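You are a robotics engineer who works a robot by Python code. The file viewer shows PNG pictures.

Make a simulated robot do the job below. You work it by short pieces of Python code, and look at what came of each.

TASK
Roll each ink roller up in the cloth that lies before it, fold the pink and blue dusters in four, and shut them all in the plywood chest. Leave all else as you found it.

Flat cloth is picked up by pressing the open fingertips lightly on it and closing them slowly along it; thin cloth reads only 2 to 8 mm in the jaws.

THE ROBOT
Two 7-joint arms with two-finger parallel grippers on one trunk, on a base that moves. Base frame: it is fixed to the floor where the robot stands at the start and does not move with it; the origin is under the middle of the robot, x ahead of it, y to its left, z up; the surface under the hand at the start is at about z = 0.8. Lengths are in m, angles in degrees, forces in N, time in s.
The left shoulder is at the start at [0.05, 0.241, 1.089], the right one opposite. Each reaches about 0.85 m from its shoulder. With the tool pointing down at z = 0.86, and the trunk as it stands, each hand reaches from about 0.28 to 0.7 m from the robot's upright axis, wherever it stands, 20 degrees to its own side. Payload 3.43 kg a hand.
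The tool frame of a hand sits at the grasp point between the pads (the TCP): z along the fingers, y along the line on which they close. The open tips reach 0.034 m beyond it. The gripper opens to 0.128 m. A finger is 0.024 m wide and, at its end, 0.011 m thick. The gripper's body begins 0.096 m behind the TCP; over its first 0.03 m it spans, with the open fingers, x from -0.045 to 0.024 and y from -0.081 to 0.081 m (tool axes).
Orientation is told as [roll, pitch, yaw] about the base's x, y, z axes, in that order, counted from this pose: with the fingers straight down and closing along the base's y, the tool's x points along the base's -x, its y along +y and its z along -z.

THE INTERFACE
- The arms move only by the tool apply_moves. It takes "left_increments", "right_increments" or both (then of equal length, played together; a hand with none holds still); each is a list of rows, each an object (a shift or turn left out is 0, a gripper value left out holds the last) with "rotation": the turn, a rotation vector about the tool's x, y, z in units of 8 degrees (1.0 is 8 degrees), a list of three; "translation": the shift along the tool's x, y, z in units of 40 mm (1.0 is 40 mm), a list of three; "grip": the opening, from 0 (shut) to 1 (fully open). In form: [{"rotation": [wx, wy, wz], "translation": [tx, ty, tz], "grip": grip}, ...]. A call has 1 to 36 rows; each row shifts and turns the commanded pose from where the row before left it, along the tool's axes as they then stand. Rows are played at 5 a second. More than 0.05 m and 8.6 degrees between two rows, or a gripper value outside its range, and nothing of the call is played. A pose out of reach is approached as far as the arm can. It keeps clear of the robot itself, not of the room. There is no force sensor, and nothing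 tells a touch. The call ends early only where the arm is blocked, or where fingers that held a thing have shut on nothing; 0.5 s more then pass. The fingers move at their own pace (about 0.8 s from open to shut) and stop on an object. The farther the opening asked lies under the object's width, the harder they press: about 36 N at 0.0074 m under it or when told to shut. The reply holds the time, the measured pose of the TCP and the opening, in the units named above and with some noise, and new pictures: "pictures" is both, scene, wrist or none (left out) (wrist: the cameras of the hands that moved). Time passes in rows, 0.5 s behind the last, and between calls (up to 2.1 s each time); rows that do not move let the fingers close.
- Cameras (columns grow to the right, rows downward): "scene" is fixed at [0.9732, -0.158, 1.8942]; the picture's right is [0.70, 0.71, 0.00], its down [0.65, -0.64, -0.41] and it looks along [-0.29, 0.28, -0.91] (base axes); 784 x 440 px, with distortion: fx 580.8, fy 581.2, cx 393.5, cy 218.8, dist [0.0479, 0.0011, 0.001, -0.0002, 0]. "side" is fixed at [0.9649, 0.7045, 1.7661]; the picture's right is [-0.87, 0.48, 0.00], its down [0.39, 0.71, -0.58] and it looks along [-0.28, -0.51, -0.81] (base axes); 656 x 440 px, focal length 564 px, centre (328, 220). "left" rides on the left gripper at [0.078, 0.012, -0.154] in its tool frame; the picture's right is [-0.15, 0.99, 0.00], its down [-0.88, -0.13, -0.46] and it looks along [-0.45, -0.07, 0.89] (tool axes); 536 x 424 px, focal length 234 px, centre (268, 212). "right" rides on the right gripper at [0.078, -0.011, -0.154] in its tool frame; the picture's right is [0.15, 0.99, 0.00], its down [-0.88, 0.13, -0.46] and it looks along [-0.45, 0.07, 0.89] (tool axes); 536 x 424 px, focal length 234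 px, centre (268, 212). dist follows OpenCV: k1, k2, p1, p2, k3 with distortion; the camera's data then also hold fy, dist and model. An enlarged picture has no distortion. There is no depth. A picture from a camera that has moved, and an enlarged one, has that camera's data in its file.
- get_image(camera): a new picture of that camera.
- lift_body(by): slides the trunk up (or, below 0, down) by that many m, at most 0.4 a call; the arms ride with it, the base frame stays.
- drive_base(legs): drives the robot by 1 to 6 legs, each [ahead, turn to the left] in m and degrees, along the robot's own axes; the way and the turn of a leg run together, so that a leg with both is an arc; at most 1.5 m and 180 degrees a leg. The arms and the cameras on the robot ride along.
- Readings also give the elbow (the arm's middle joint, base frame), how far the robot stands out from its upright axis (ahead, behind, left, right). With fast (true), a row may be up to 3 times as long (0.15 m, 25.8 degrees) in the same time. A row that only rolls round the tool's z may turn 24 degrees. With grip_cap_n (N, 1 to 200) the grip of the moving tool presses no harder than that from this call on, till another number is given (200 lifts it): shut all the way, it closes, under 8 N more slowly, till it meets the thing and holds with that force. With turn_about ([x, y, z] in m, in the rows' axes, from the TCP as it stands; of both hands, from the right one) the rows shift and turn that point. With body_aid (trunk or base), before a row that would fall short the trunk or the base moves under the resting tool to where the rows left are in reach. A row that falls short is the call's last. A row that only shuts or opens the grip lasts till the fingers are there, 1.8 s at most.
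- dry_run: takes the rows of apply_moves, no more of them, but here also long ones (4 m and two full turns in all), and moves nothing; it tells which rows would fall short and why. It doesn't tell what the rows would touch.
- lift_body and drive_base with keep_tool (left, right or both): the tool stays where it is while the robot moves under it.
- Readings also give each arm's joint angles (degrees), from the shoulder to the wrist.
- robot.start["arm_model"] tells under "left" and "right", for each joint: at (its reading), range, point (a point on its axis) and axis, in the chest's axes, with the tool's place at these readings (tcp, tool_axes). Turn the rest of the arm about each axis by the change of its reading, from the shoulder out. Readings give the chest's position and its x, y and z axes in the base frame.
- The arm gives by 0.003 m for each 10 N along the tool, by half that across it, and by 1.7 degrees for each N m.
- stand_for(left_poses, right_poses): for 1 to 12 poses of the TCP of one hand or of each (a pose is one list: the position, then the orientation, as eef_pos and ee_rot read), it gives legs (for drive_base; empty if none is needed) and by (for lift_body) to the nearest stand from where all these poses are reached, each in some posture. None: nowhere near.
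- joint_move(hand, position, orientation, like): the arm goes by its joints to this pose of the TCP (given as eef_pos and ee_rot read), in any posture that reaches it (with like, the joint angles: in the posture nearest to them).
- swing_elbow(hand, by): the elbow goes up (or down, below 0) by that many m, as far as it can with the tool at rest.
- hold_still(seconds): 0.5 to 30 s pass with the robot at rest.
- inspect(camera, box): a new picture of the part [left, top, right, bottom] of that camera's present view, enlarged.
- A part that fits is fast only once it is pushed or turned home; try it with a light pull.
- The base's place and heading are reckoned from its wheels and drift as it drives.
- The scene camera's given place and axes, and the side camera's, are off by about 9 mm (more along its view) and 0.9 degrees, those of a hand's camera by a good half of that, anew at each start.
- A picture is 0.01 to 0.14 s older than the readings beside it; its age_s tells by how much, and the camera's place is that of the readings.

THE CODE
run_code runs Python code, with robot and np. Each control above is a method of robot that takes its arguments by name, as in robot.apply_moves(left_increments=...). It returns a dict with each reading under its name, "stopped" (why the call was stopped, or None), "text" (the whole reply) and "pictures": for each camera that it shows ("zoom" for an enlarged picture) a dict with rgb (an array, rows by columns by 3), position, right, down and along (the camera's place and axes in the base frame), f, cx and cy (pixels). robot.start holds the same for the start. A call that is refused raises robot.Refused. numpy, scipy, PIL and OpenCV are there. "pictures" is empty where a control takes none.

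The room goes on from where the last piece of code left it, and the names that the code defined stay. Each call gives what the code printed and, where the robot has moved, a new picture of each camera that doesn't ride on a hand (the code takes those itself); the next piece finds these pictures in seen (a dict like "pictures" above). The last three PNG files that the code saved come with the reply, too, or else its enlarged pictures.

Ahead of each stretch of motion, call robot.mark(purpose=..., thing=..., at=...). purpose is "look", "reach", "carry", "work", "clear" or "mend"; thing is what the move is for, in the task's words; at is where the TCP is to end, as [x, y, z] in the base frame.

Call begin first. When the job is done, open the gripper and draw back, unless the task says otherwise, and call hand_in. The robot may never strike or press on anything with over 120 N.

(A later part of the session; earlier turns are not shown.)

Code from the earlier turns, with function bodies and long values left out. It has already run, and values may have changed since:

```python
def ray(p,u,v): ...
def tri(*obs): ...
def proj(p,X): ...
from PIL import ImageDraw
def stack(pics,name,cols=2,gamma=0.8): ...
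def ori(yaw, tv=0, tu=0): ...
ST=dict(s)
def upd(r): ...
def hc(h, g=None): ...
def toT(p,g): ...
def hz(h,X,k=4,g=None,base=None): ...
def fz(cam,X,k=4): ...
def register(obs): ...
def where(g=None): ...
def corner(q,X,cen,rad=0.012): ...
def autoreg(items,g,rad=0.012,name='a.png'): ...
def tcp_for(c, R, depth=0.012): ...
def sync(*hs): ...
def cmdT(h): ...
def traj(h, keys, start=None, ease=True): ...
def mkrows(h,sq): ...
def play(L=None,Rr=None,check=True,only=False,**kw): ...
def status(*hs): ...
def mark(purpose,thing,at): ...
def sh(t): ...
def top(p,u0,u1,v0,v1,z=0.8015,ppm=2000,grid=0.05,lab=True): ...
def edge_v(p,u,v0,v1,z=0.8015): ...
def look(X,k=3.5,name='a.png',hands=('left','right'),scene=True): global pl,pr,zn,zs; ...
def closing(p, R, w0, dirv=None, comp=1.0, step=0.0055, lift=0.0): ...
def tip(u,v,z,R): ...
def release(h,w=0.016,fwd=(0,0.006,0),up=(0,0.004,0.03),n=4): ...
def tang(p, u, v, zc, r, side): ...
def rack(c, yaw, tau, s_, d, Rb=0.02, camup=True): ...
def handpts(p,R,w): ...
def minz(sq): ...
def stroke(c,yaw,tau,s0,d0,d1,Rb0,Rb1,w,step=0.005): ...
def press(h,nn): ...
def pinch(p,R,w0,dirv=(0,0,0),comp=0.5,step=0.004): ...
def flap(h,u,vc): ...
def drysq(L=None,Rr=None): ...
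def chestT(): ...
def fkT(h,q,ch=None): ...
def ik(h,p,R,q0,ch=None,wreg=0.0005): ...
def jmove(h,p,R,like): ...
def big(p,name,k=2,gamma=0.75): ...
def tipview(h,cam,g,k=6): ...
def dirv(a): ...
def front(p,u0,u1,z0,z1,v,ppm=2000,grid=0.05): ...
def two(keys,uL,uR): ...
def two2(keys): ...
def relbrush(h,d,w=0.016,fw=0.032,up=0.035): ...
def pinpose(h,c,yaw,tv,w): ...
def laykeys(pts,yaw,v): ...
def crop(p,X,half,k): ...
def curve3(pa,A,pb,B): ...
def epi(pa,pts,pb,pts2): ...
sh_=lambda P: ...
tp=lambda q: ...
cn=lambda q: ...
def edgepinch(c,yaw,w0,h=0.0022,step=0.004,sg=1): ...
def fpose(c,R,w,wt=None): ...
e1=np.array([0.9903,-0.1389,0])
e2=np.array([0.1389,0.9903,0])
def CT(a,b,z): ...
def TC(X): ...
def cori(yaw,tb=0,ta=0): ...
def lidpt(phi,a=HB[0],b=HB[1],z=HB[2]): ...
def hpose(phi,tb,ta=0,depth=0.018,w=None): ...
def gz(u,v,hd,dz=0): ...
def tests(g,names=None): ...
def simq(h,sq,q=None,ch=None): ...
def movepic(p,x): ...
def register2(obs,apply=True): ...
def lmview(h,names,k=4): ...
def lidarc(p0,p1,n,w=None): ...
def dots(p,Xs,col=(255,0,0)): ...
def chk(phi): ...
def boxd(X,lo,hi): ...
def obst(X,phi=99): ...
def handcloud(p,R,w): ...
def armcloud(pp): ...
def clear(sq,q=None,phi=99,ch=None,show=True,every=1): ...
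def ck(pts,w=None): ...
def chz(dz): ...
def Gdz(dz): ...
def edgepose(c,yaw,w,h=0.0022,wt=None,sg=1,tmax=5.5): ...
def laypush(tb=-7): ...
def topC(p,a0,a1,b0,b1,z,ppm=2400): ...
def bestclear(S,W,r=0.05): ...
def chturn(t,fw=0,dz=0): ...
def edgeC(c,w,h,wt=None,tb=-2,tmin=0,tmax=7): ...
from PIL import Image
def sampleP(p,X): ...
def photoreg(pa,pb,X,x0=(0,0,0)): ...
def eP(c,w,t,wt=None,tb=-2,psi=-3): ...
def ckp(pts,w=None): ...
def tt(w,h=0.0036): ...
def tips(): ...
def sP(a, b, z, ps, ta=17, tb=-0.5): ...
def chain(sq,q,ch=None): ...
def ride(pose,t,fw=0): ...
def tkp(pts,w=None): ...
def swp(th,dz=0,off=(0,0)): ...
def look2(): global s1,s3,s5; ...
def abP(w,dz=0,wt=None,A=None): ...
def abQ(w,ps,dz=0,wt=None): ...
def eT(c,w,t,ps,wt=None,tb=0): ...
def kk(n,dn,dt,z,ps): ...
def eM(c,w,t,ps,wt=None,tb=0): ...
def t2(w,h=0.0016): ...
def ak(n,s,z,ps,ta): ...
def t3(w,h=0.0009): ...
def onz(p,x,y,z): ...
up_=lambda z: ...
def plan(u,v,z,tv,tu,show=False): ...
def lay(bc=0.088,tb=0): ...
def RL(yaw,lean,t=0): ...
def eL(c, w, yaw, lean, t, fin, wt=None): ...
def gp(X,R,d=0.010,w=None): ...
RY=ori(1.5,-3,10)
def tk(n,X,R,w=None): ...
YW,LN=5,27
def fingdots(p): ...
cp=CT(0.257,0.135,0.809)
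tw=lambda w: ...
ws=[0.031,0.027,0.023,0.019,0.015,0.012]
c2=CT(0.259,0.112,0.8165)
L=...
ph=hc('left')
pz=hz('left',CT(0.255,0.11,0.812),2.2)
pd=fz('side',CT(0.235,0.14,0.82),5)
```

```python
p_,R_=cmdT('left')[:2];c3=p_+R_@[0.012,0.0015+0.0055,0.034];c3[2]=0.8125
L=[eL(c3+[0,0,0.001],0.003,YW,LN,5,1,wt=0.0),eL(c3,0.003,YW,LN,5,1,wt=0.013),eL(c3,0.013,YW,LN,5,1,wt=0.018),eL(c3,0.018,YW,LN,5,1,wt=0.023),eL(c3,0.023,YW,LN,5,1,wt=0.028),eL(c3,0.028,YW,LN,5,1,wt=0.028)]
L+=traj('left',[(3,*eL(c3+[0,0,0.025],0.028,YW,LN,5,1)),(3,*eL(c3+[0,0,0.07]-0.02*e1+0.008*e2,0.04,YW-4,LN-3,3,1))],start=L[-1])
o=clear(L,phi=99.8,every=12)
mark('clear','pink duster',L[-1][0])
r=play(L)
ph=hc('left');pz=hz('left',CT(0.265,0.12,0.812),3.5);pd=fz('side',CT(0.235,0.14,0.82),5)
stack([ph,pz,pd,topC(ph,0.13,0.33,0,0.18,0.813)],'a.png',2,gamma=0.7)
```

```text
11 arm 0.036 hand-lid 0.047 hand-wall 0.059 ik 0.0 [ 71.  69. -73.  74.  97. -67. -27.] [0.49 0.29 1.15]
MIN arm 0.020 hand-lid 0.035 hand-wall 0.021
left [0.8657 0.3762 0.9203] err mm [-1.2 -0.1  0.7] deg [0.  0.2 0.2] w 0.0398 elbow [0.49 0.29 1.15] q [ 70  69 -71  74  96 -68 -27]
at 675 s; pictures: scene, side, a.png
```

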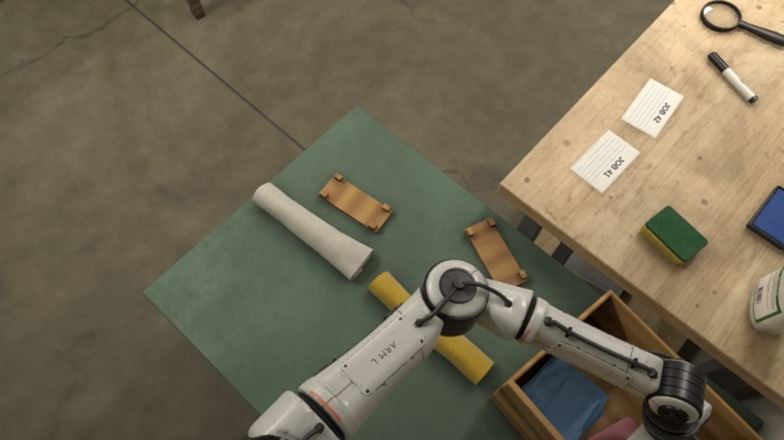

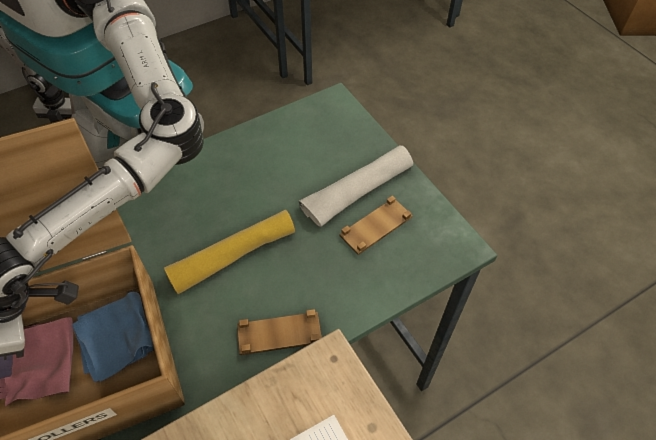

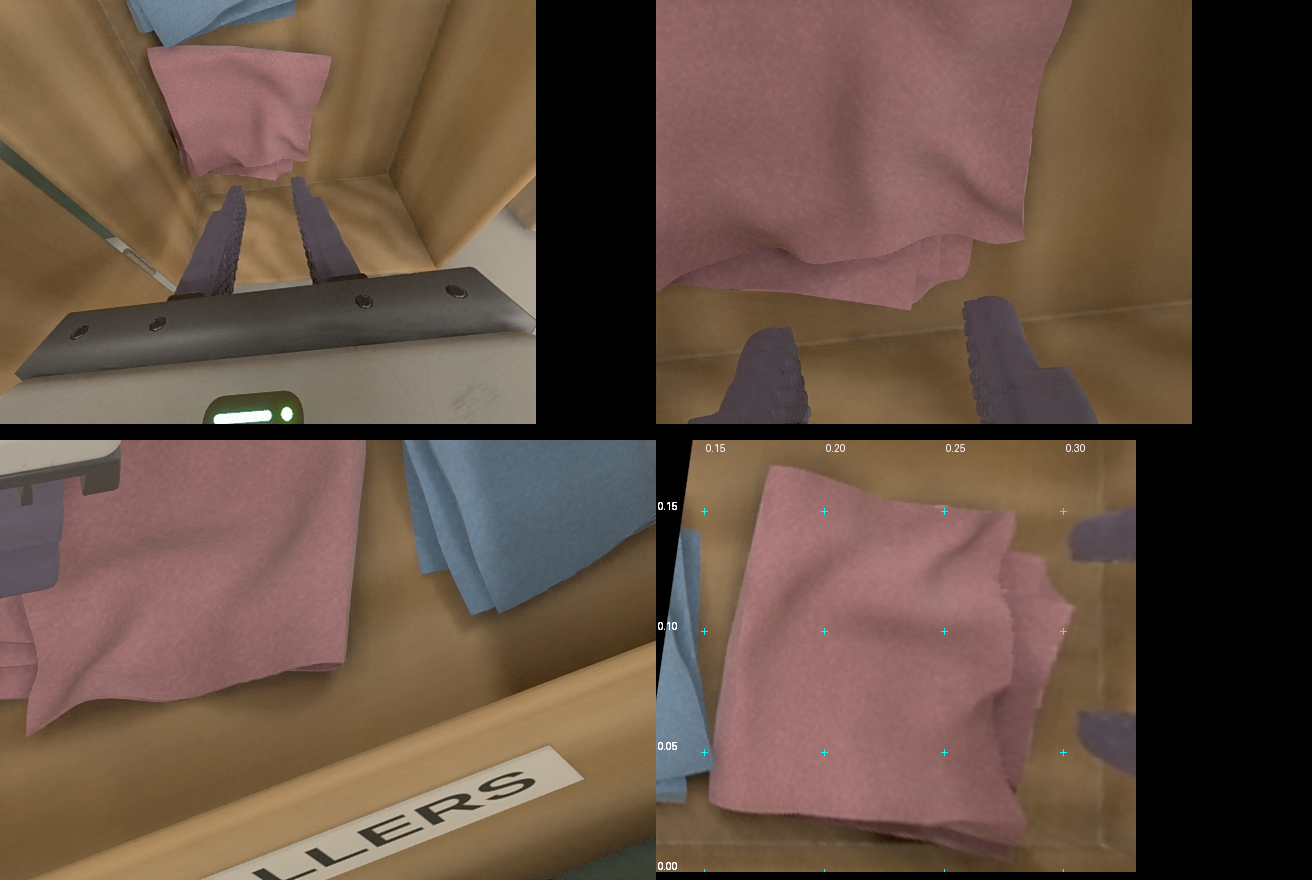

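```python
X4,e_=tri((pz,1024-656,240),(pd,27,736-440));print('#4',TC(X4).round(4),np.round(e_,4))
for z in (0.810,0.813,0.816,0.82):
    a4=TC(onz(pz,1024-656,240,0.810));a3=TC(onz(pz,911-656,310,z));print(z,a4.round(4),a3.round(4),np.linalg.norm(a4-a3).round(4))
pz6=hz('left',CT(0.288,0.125,0.812),6);stack([pz6],'a.png',1,gamma=0.6)
```

```text
#4 [0.2754 0.1507 0.8184] [0.0001 0.0001]
0.81 [0.2822 0.1517 0.81  ] [0.3079 0.1114 0.81  ] 0.0478
0.813 [0.2822 0.1517 0.81  ] [0.305  0.1116 0.813 ] 0.0463
0.816 [0.2822 0.1517 0.81  ] [0.3022 0.1118 0.816 ] 0.0451
0.82 [0.2822 0.1517 0.81  ] [0.2984 0.1121 0.82  ] 0.044
at 675 s; pictures: a.png
```

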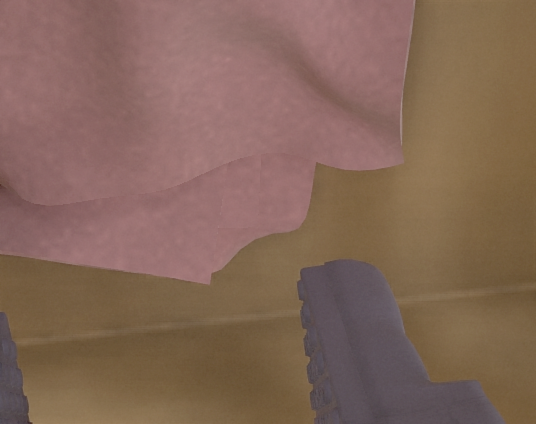

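```python
q0=np.array(ST['left_joint angles'],float)
keys=[tk(4,CT(0.18,0.125,0.965),cori(2,-2,20),0.05),tk(6,(0.585,0.375,0.98),ori(-2,-3,13),0.07),tk(6,(0.457,0.325,0.885),RY,0.078)]
L=traj('left',keys);Q,e,m,EL=chain(L,q0);print(e,m.round());o=clear(L,phi=99.8,every=4)
print('step %.3f'%max(np.linalg.norm(a[0]-b[0]) for a,b in zip(L,L[1:])))
if min(x[0] for x in o)>0.02 and min(x[1] for x in o)>0.02 and min(x[2] for x in o)>0.02:
    mark('reach','ink roller in the yellow cloth',L[-1][0])
    r=play(L)
    ph=hc('left');pd=fz('side',[0.452,0.321,0.825],3.5);ps=fz('scene',[0.452,0.321,0.825],3.5)
    stack([ph,top(ph,0.30,0.62,0.23,0.43,z=0.823,ppm=2000),pd,ps],'a.png',2)
```

```text
1.0418841855122117e-05 [ 90.  12.  53.  29.  58.  30. 130.]
3 arm 0.066 hand-lid 0.075 hand-wall 0.084 ik 0.0 [ 78.  77. -68.  77.  96. -82. -27.] [0.45 0.3  1.17]
7 arm 0.101 hand-lid 0.049 hand-wall 0.041 ik 0.0 [ 77. 102. -70.  97. 103. -85. -28.] [0.33 0.26 1.2 ]
11 arm 0.134 hand-lid 0.079 hand-wall 0.084 ik 0.0 [ 79. 123. -78. 109. 106. -82. -36.] [0.24 0.19 1.22]
15 arm 0.168 hand-lid 0.138 hand-wall 0.150 ik 0.0 [ 80. 135. -94. 115. 101. -71. -42.] [0.2  0.13 1.22]
MIN arm 0.041 hand-lid 0.040 hand-wall 0.041
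step 0.044
left [0.4496 0.3269 0.9189] err mm [-1.5  0.1  0.5] deg [ 0.2 -0.2 -0.1] w 0.078 elbow [0.2  0.13 1.22] q [ 81 136 -95 115 101 -72 -43]
at 679 s; pictures: scene, side, a.png
```

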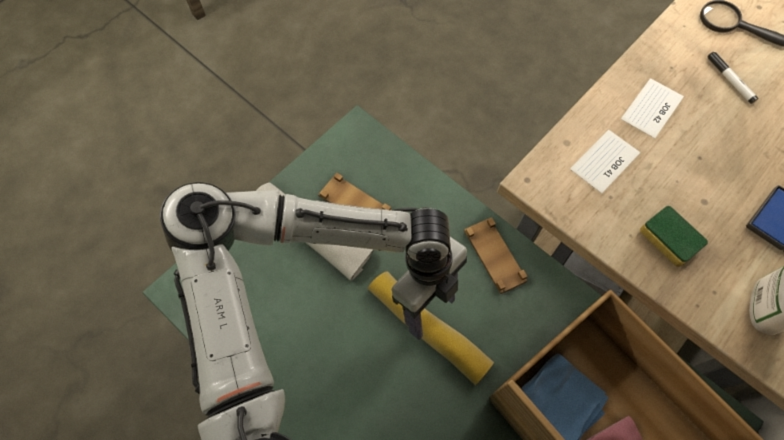

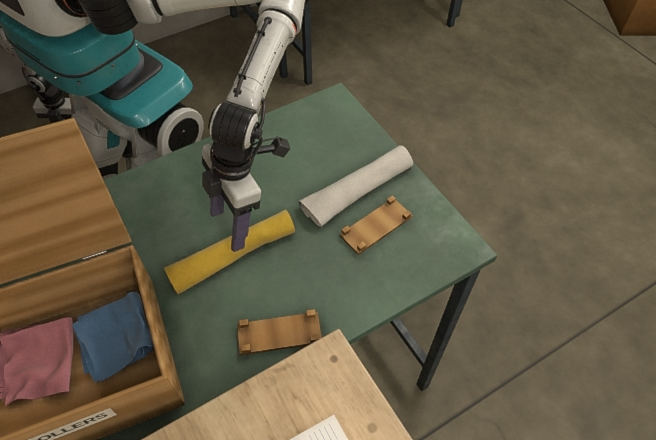

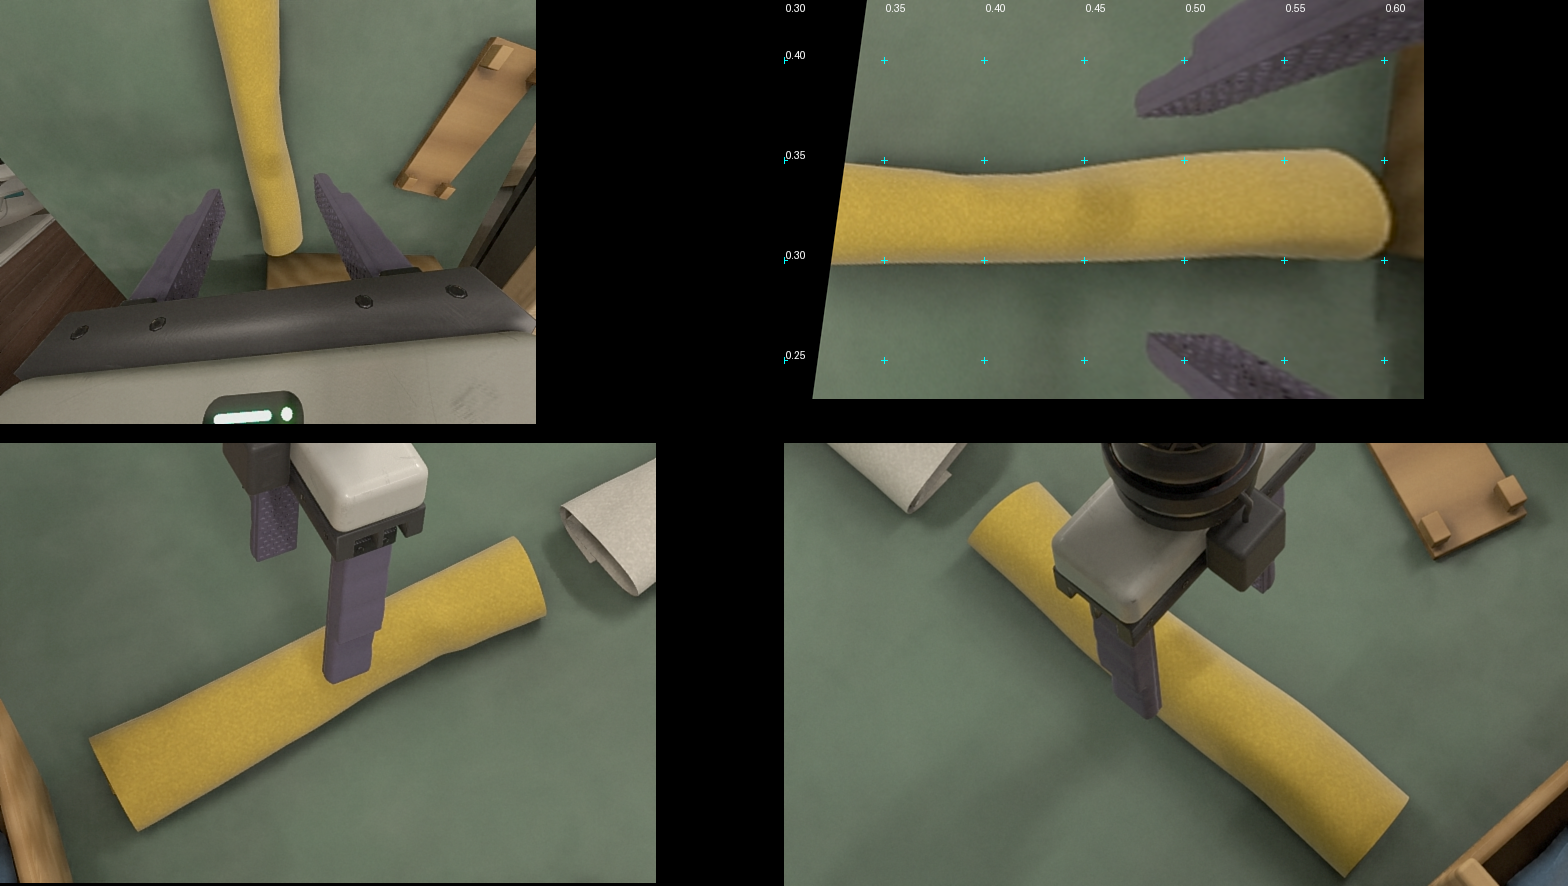

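```python
RY=ori(1.2,-3,10);XY=np.array([0.455,0.3218,0.8215])
L=traj('left',[(3,*gp(XY+[-0.003,0.002,0.03],RY,0.011,0.074)),(3,*gp(XY,RY,0.011,0.068))])
L+=[gp(XY,RY,0.011,w) for w in (0.056,0.046,0.03,0.03,0.03,0.03)]
mark('reach','ink roller in the yellow cloth',L[-1][0])
r=play(L,grip_cap_n=28)
ph=hc('left');pd=fz('side',[0.452,0.321,0.825],3.5);ps=fz('scene',[0.452,0.321,0.825],3.5);pz=hz('left',XY,3)
stack([ph,pz,pd,ps],'a.png',2)
```

```text
left [0.4505 0.3232 0.8445] err mm [-0.5  0.1  0.4] deg [0.  0.  0.1] w 0.0386 elbow [0.21 0.15 1.2 ] q [  83  132 -110  113   94  -60  -42]
at 682 s; pictures: scene, side, a.png
```

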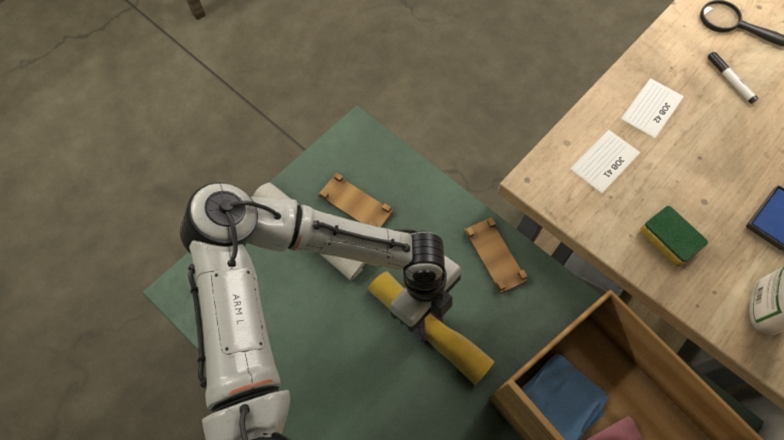

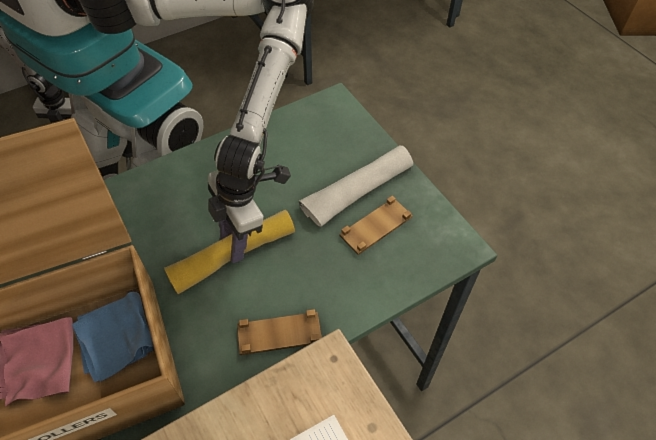

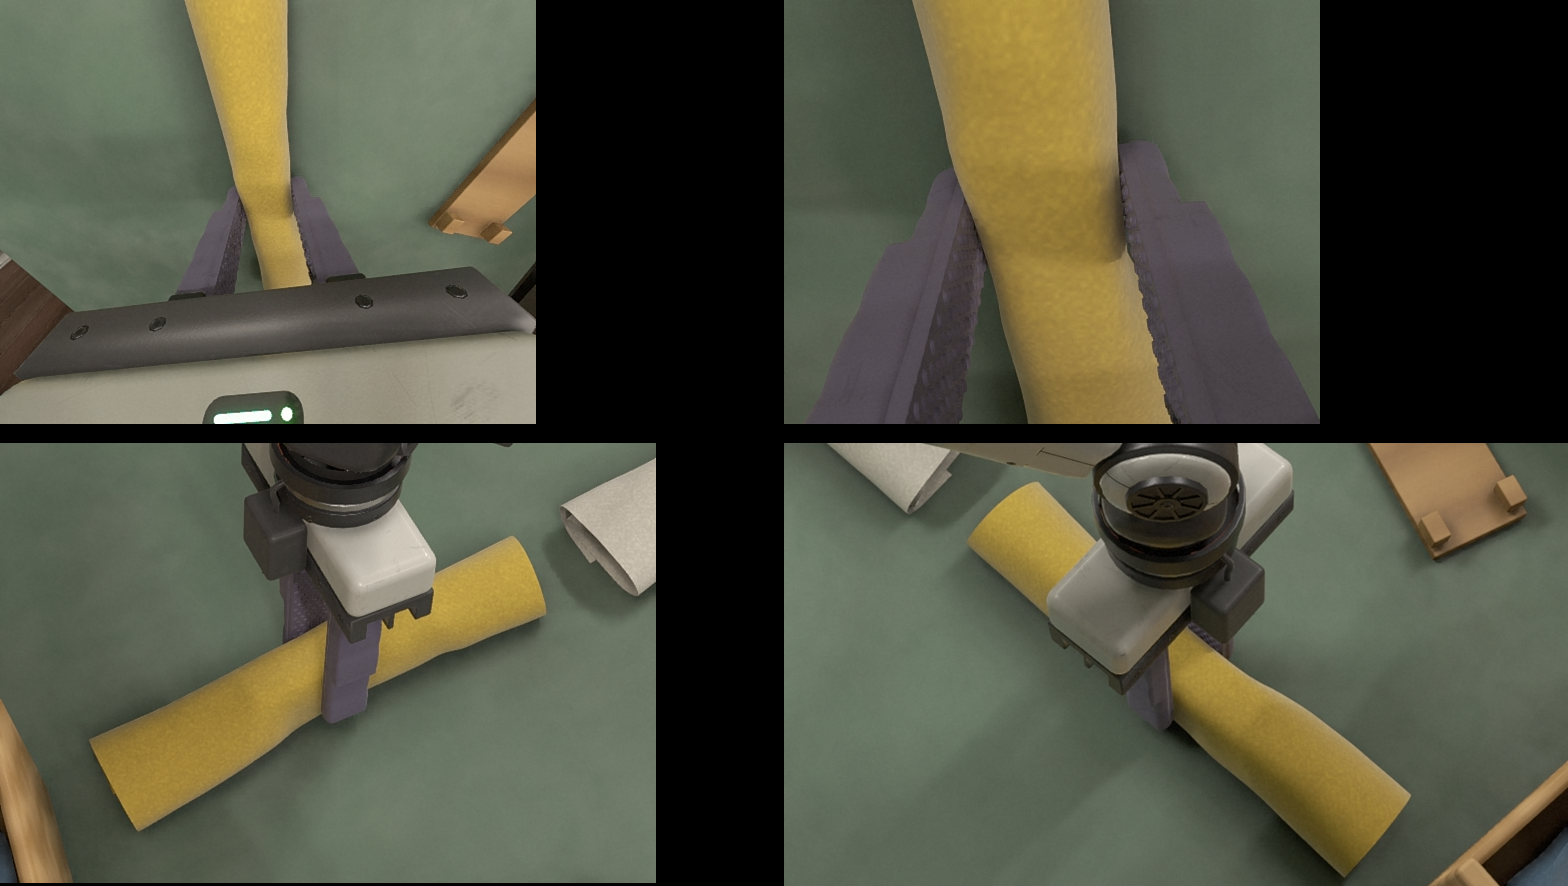

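```python
q0=np.array(ST['left_joint angles'],float)
gk=lambda n,X,R,w=None:(n,*gp(X,R,0.011,w))
keys=[gk(4,(0.456,0.332,0.875),ori(1,-2,10)),gk(6,(0.50,0.405,0.995),ori(-3,4,10))]
L=traj('left',keys);o=clear(L,phi=99.8,every=5)
k2=[gk(7,CT(0.09,0.195,1.005),cori(0,9,10)),gk(5,CT(0.163,0.207,0.94),cori(0,12,10)),gk(4,CT(0.163,0.21,0.862),cori(0,12,10)),gk(3,CT(0.163,0.203,0.831),cori(0,14,10))]
L2=traj('left',k2,start=L[-1]);L2=[(p,R,0.039) for p,R,w in L2];o2=clear(L2,o[-1][4],phi=99.8,every=3)
mark('carry','ink roller in the yellow cloth',L[-1][0])
r=play(L)
Xb=np.array([0.5,0.405,0.99])
ph=hc('left');pd=fz('side',Xb,2.5);ps=fz('scene',Xb,2.5);pz=fz('scene',Xb+[0.13,0,0],6)
stack([ph,pz,pd,ps],'a.png',2)
```

```text
4 arm 0.166 hand-lid 0.137 hand-wall 0.146 ik 0.0 [ 81. 134. -95. 114.  99. -71. -43.] [0.21 0.14 1.22]
9 arm 0.164 hand-lid 0.122 hand-wall 0.127 ik 0.0 [ 79. 124. -74. 104. 101. -84. -42.] [0.24 0.18 1.22]
MIN arm 0.161 hand-lid 0.122 hand-wall 0.126
2 arm 0.133 hand-lid 0.081 hand-wall 0.063 ik 0.0 [ 77. 108. -69.  96.  96. -86. -36.] [0.3  0.24 1.21]
5 arm 0.101 hand-lid 0.120 hand-wall 0.070 ik 0.0 [ 79.  85. -65.  78.  85. -91. -35.] [0.41 0.29 1.19]
8 arm 0.071 hand-lid 0.127 hand-wall 0.052 ik 0.0 [ 80.  74. -66.  71.  79. -89. -33.] [0.47 0.3  1.18]
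11 arm 0.051 hand-lid 0.120 hand-wall 0.009 ik 0.0 [ 76.  69. -68.  67.  77. -81. -31.] [0.49 0.3  1.16]
14 arm 0.046 hand-lid 0.112 hand-wall 0.007 ik 0.0 [ 69.  68. -70.  65.  78. -72. -31.] [0.49 0.29 1.15]
17 arm 0.041 hand-lid 0.097 hand-wall 0.011 ik 0.0 [ 64.  68. -72.  66.  77. -66. -28.] [0.49 0.29 1.13]
18 arm 0.039 hand-lid 0.092 hand-wall 0.013 ik 0.0 [ 64.  68. -72.  68.  76. -65. -27.] [0.49 0.29 1.13]
MIN arm 0.039 hand-lid 0.081 hand-wall 0.006
left [0.4953 0.4038 1.0182] err mm [-0.7  0.4  0.6] deg [-0.1  0.1 -0.1] w 0.0386 elbow [0.24 0.18 1.22] q [ 79 124 -74 104 101 -85 -42]
at 685 s; pictures: scene, side, a.png
```

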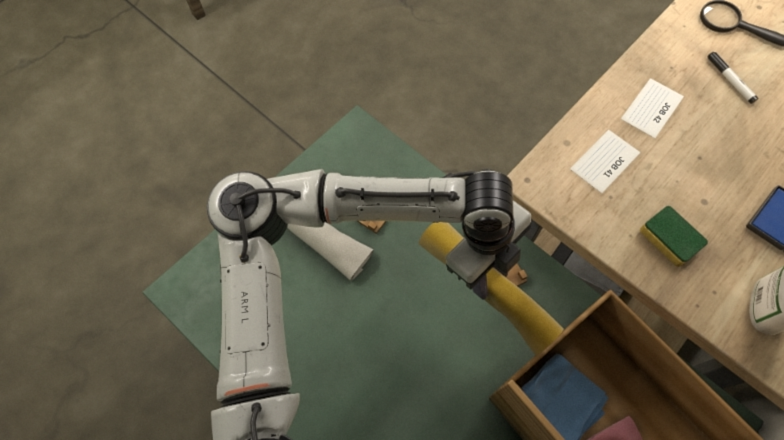

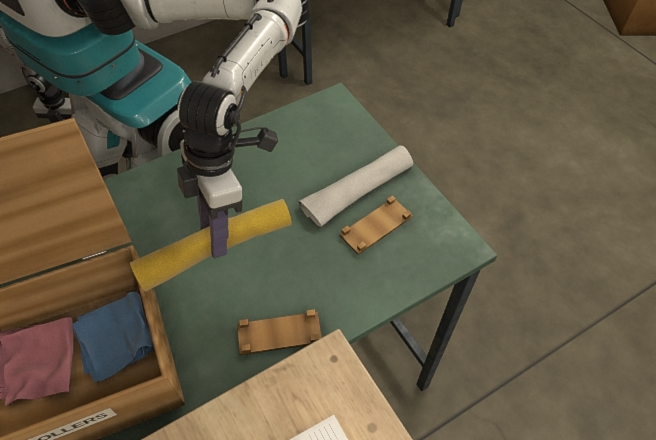

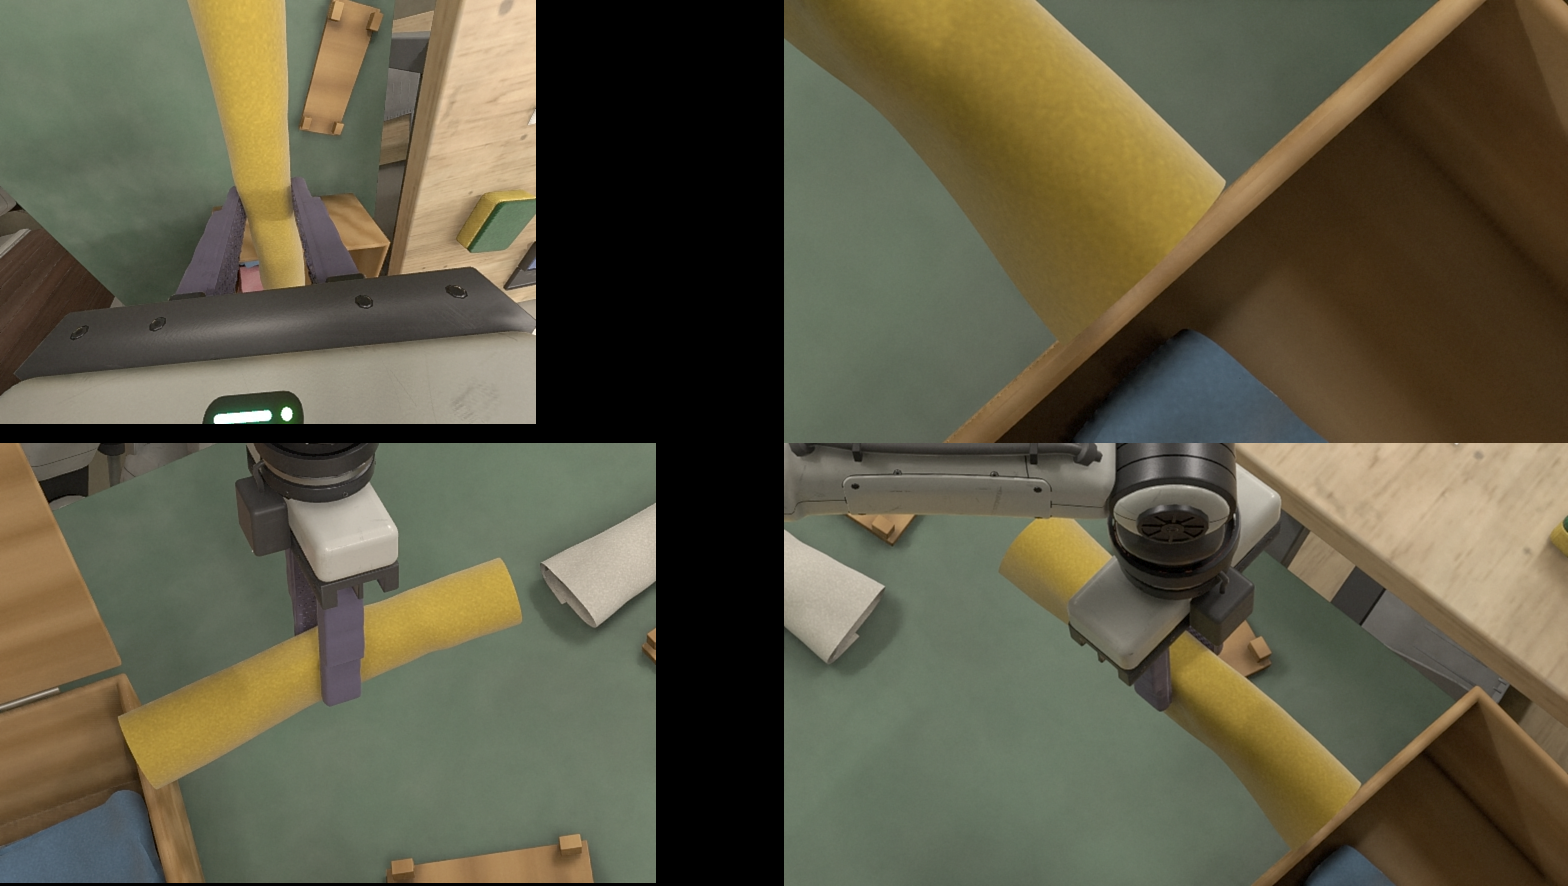

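```python
s1=fz('side',[0.61,0.40,0.94],6);s2=fz('scene',[0.60,0.40,0.94],6);s3=fz('side',[0.38,0.41,1.02],6);s4=fz('scene',[0.38,0.41,1.02],6)
stack([s1,s2,s3,s4],'a.png',2)
print(TC(s1['position']),TC(s2['position']))
for nm,a_,b_ in [('right end far corner',(pd,158,787-443),(ps,1361-784,783-443)),('left end far',(pd,521,620-443),(ps,1040-784,519-443)),('left end near',(pd,500,559-443),(ps,1001-784,570-443))]:
    X_,e_=tri(a_,b_);print(nm,X_.round(3),TC(X_).round(3),np.round(e_,4))
```

```text
[-0.1083  0.622   1.7683] [-0.009  -0.2326  1.8924]
right end far corner [0.63  0.427 0.979] [-0.006  0.128  0.979] [0.0023 0.0023]
left end far [0.366 0.428 0.974] [-0.268  0.092  0.974] [0.0039 0.0039]
left end near [0.364 0.381 0.981] [-0.263  0.045  0.981] [0.0045 0.0045]
at 685 s; pictures: a.png
```

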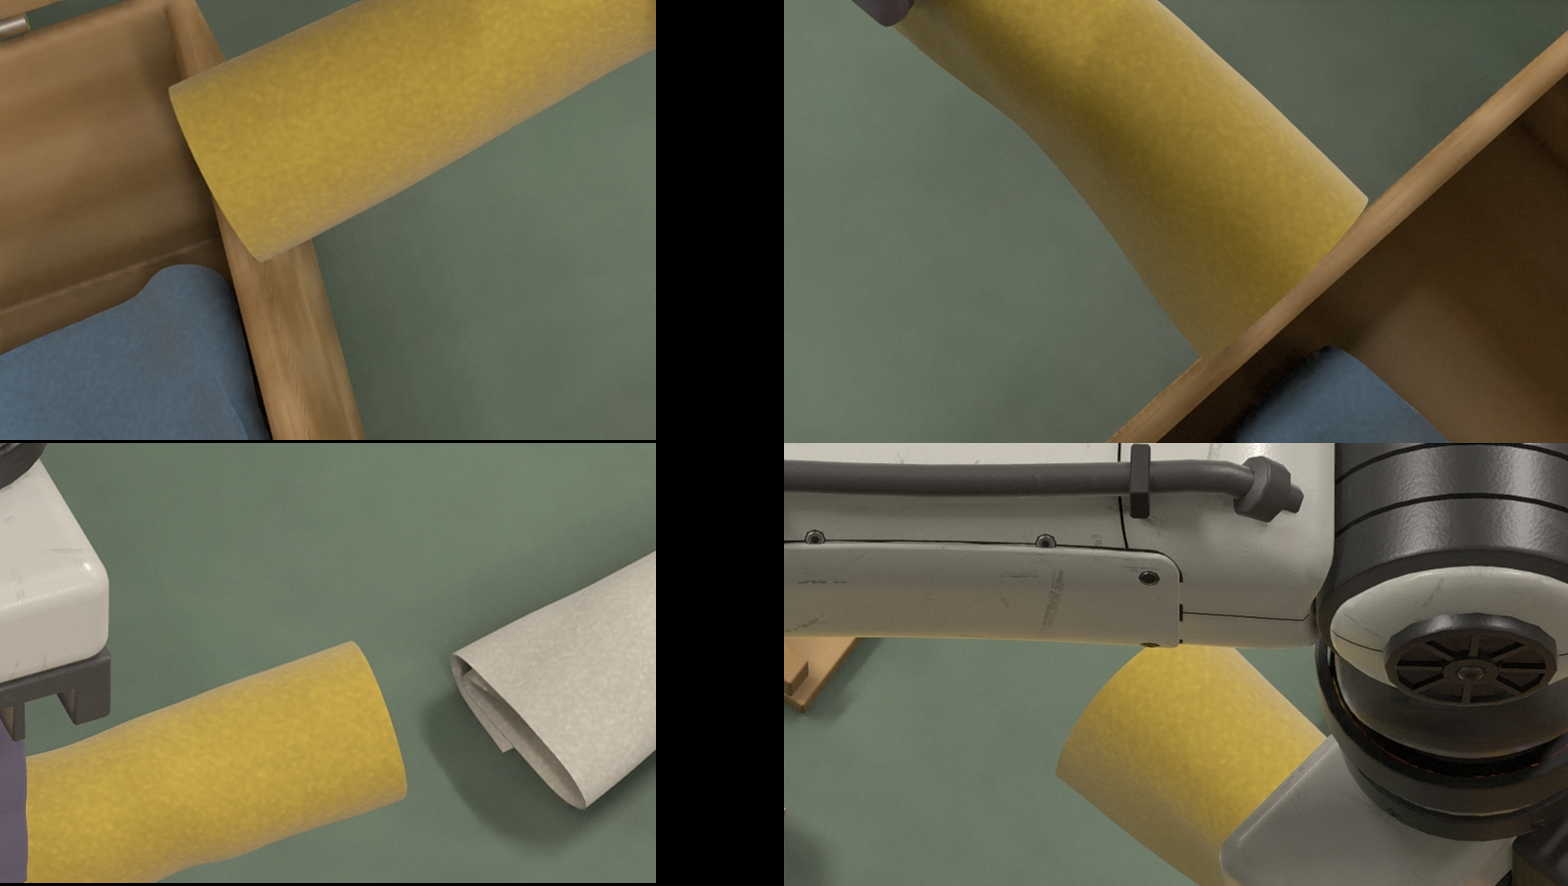

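```python
for v in (0.365,0.375,0.385,0.395):
    o_,d_=ray(s2,1200-784,358);X=o_+d_*(v-o_[1])/d_[1];o2_,d2_=ray(s4,1057-784,773-443);X2=o2_+d2_*(v-o2_[1])/d2_[1]
    print(v,X.round(3),X2.round(3),'side px',proj(s1,X)[0].round(),proj(s3,X2)[0].round())
print(onz(s1,169,89,0.98).round(3),onz(s1,169,89,0.995).round(3))
h1=hz('left',[0.42,0.39,0.97],2);h2=hz('left',[0.58,0.39,0.96],4);stack([h1,h2],'a.png',2)
```

```text
0.365 [0.626 0.365 0.972] [0.377 0.365 1.02 ] side px [198.  90.] [262. 106.]
0.375 [0.627 0.375 0.941] [0.371 0.375 0.991] side px [236. 177.] [308. 184.]
0.385 [0.629 0.385 0.909] [0.364 0.385 0.961] side px [273. 260.] [352. 259.]
0.395 [0.631 0.395 0.878] [0.357 0.395 0.931] side px [308. 340.] [394. 331.]
[0.632 0.366 0.98 ] [0.631 0.377 0.995]
at 685 s; pictures: a.png
```

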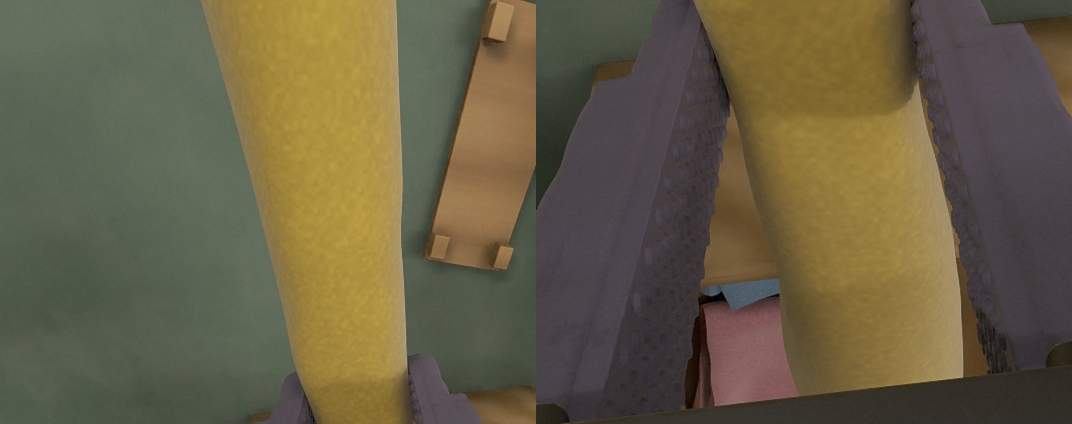

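```python
q0=np.array(ST['left_joint angles'],float)
k2=[gk(3,(0.55,0.44,1.022),ori(-5,7,10)),gk(7,CT(0.145,0.195,1.02),cori(-1.2,12,10)),gk(4,CT(0.158,0.203,0.955),cori(-1.2,14,10)),gk(4,CT(0.158,0.209,0.875),cori(-1.2,15,10))]
L=traj('left',k2);o2=clear([(p,R,0.039) for p,R,w in L],phi=99.8,every=2)
print('step %.3f'%max(np.linalg.norm(a[0]-b[0]) for a,b in zip(L,L[1:])))
for p,R,w in L[8:]:
    X=p+R[:,2]*0.023;print(TC(X).round(3),end=' ')
```

```text
1 arm 0.161 hand-lid 0.109 hand-wall 0.115 ik 0.0 [ 77. 118. -69. 100.  99. -87. -41.] [0.26 0.21 1.22]
3 arm 0.143 hand-lid 0.092 hand-wall 0.088 ik 0.0 [ 76. 109. -65.  96.  95. -89. -38.] [0.3  0.24 1.21]
5 arm 0.111 hand-lid 0.097 hand-wall 0.071 ik 0.0 [ 76.  95. -61.  89.  88. -91. -32.] [0.36 0.28 1.2 ]
7 arm 0.080 hand-lid 0.113 hand-wall 0.088 ik 0.0 [ 79.  79. -61.  79.  80. -94. -31.] [0.44 0.3  1.18]
9 arm 0.061 hand-lid 0.122 hand-wall 0.084 ik 0.0 [ 81.  71. -61.  72.  75. -94. -32.] [0.48 0.3  1.18]
11 arm 0.056 hand-lid 0.120 hand-wall 0.060 ik 0.0 [ 79.  71. -62.  72.  74. -90. -31.] [0.48 0.3  1.17]
13 arm 0.054 hand-lid 0.114 hand-wall 0.022 ik 0.0 [ 74.  71. -64.  72.  74. -83. -29.] [0.48 0.3  1.16]
15 arm 0.051 hand-lid 0.108 hand-wall 0.009 ik 0.0 [ 69.  71. -66.  72.  74. -76. -28.] [0.48 0.3  1.15]
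17 arm 0.047 hand-lid 0.103 hand-wall 0.007 ik 0.0 [ 65.  70. -67.  70.  74. -71. -28.] [0.48 0.29 1.14]
MIN arm 0.047 hand-lid 0.089 hand-wall 0.007
step 0.044
[0.131 0.19  1.021] [0.145 0.195 1.02 ] [0.15  0.198 1.013] [0.154 0.2   0.996] [0.157 0.201 0.975] [0.158 0.203 0.955] [0.158 0.205 0.934] [0.158 0.207 0.909] [0.158 0.208 0.888] [0.158 0.209 0.875]
at 685 s; pictures: none, as the robot has not moved
```

```python
k2=[gk(3,(0.55,0.44,1.022),ori(-5,7,10)),gk(7,CT(0.155,0.195,1.02),cori(-1.2,12,10)),gk(4,CT(0.167,0.203,0.955),cori(-1.2,14,10)),gk(4,CT(0.163,0.209,0.875),cori(-1.2,15,10))]
L=traj('left',k2)
mark('carry','ink roller in the yellow cloth',gp(CT(0.16,0.208,0.83),cori(0,15,10))[0])
r=play(L)
ph=hc('left');s1=fz('scene',CT(0.08,0.19,0.85),4.5);s2=fz('side',CT(0.14,0.2,0.87),3);h1=hz('left',CT(0.06,0.19,0.85),2.5)
stack([ph,h1,s1,s2],'a.png',2,gamma=0.7)
```

```text
left [0.8041 0.4789 0.8972] err mm [-0.2  0.1  0.3] deg [ 0.   0.1 -0.1] w 0.0386 elbow [0.49 0.29 1.13] q [ 63  69 -62  70  72 -72 -28]
at 689 s; pictures: scene, side, a.png
```

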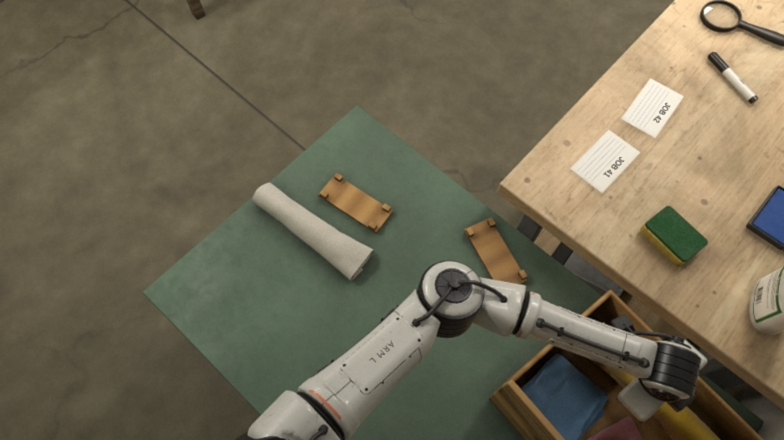

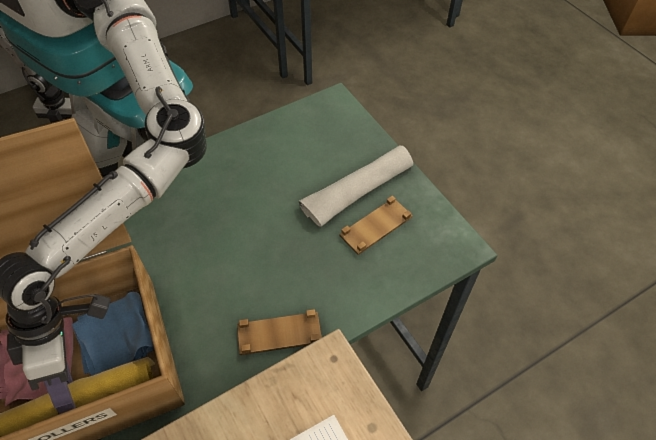

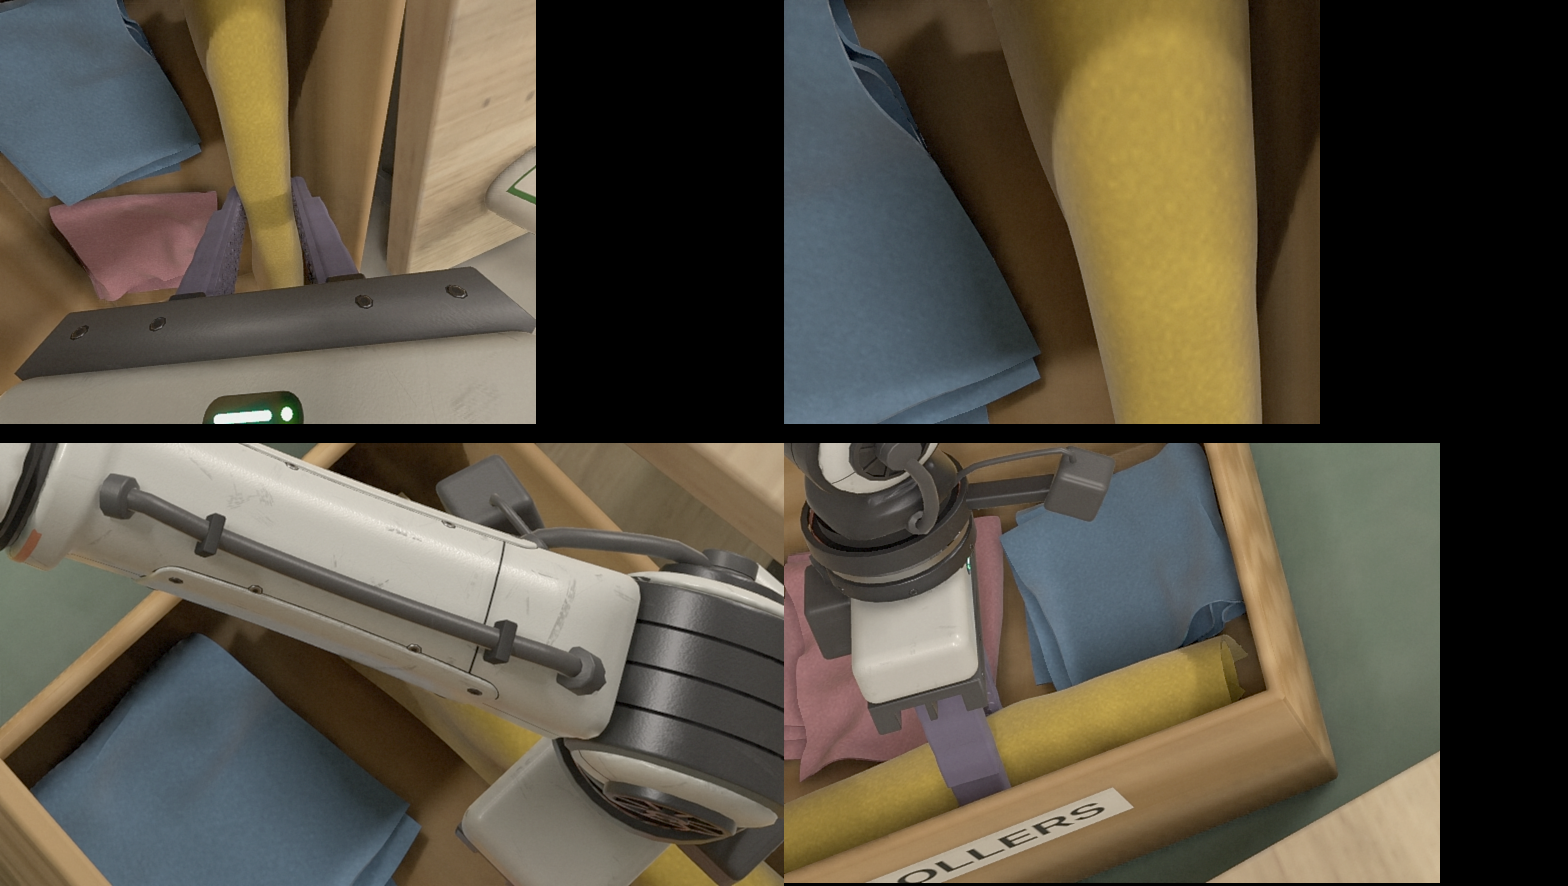

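```python
s2=fz('side',CT(0.03,0.2,0.86),6)
im=Image.fromarray(s2['rgb']).resize((1312,880),Image.BICUBIC);d=ImageDraw.Draw(im)
for b_ in (0.17,0.18,0.19,0.2,0.21):
    for z in (0.81,0.82,0.83,0.84,0.85):
        c=proj(s2,CT(0.024,b_,z))[0]*2;d.point([c[0],c[1]],fill='cyan')
for th in np.arange(0,6.28,0.2):
    c=proj(s2,CT(0.027,0.209+0.0195*np.cos(th),0.875+0.0195*np.sin(th)))[0]*2;d.point([c[0],c[1]],fill='red')
stack([im],'a.png',1,gamma=0.6)
```

```text
at 689 s; pictures: a.png
```

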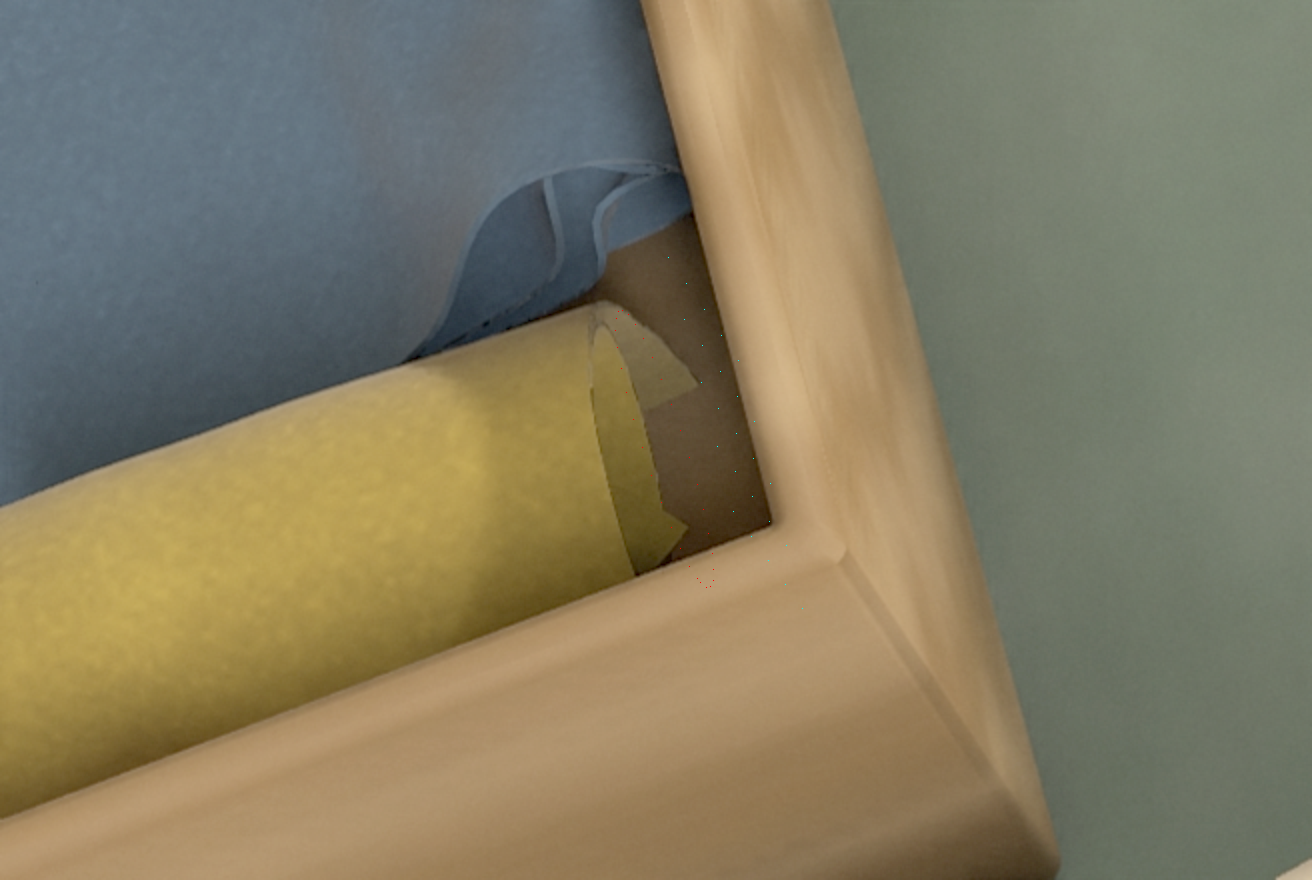

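```python
cy=lambda tb:cori(-1.2,tb,10)
k2=[gk(3,CT(0.161,0.211,0.852),cy(15)),gk(2,CT(0.159,0.203,0.842),cy(15)),gk(3,CT(0.158,0.191,0.8315),cy(14))]
L=traj('left',k2)
L+=traj('left',[gk(1,CT(0.158,0.191,0.830),cy(13.5)),gk(4,CT(0.159,0.2105,0.830),cy(11))],start=L[-1])
o2=clear([(p,R,0.039) for p,R,w in L],phi=99.8,every=20);print(min(handcloud(p,R,0.039)[:,2].min() for p,R,w in L))
r=play(L)
ph=hc('left');s1=fz('scene',CT(0.12,0.19,0.83),4);s2=fz('side',CT(0.1,0.19,0.85),4);h1=hz('left',CT(0.09,0.19,0.83),2)
stack([ph,h1,s1,s2],'a.png',2,gamma=0.7)
```

```text
12 arm 0.039 hand-lid 0.108 hand-wall 0.006 ik 0.0 [ 59.  66. -63.  61.  76. -69. -35.] [0.5  0.29 1.12]
MIN arm 0.038 hand-lid 0.081 hand-wall 0.005
0.8103195903235123
left [0.7999 0.4825 0.8529] err mm [-0.8  0.2  0.7] deg [ 0.2 -0.2  0.2] w 0.0386 elbow [0.5  0.29 1.12] q [ 59  66 -62  62  76 -69 -34]
at 692 s; pictures: scene, side, a.png
```

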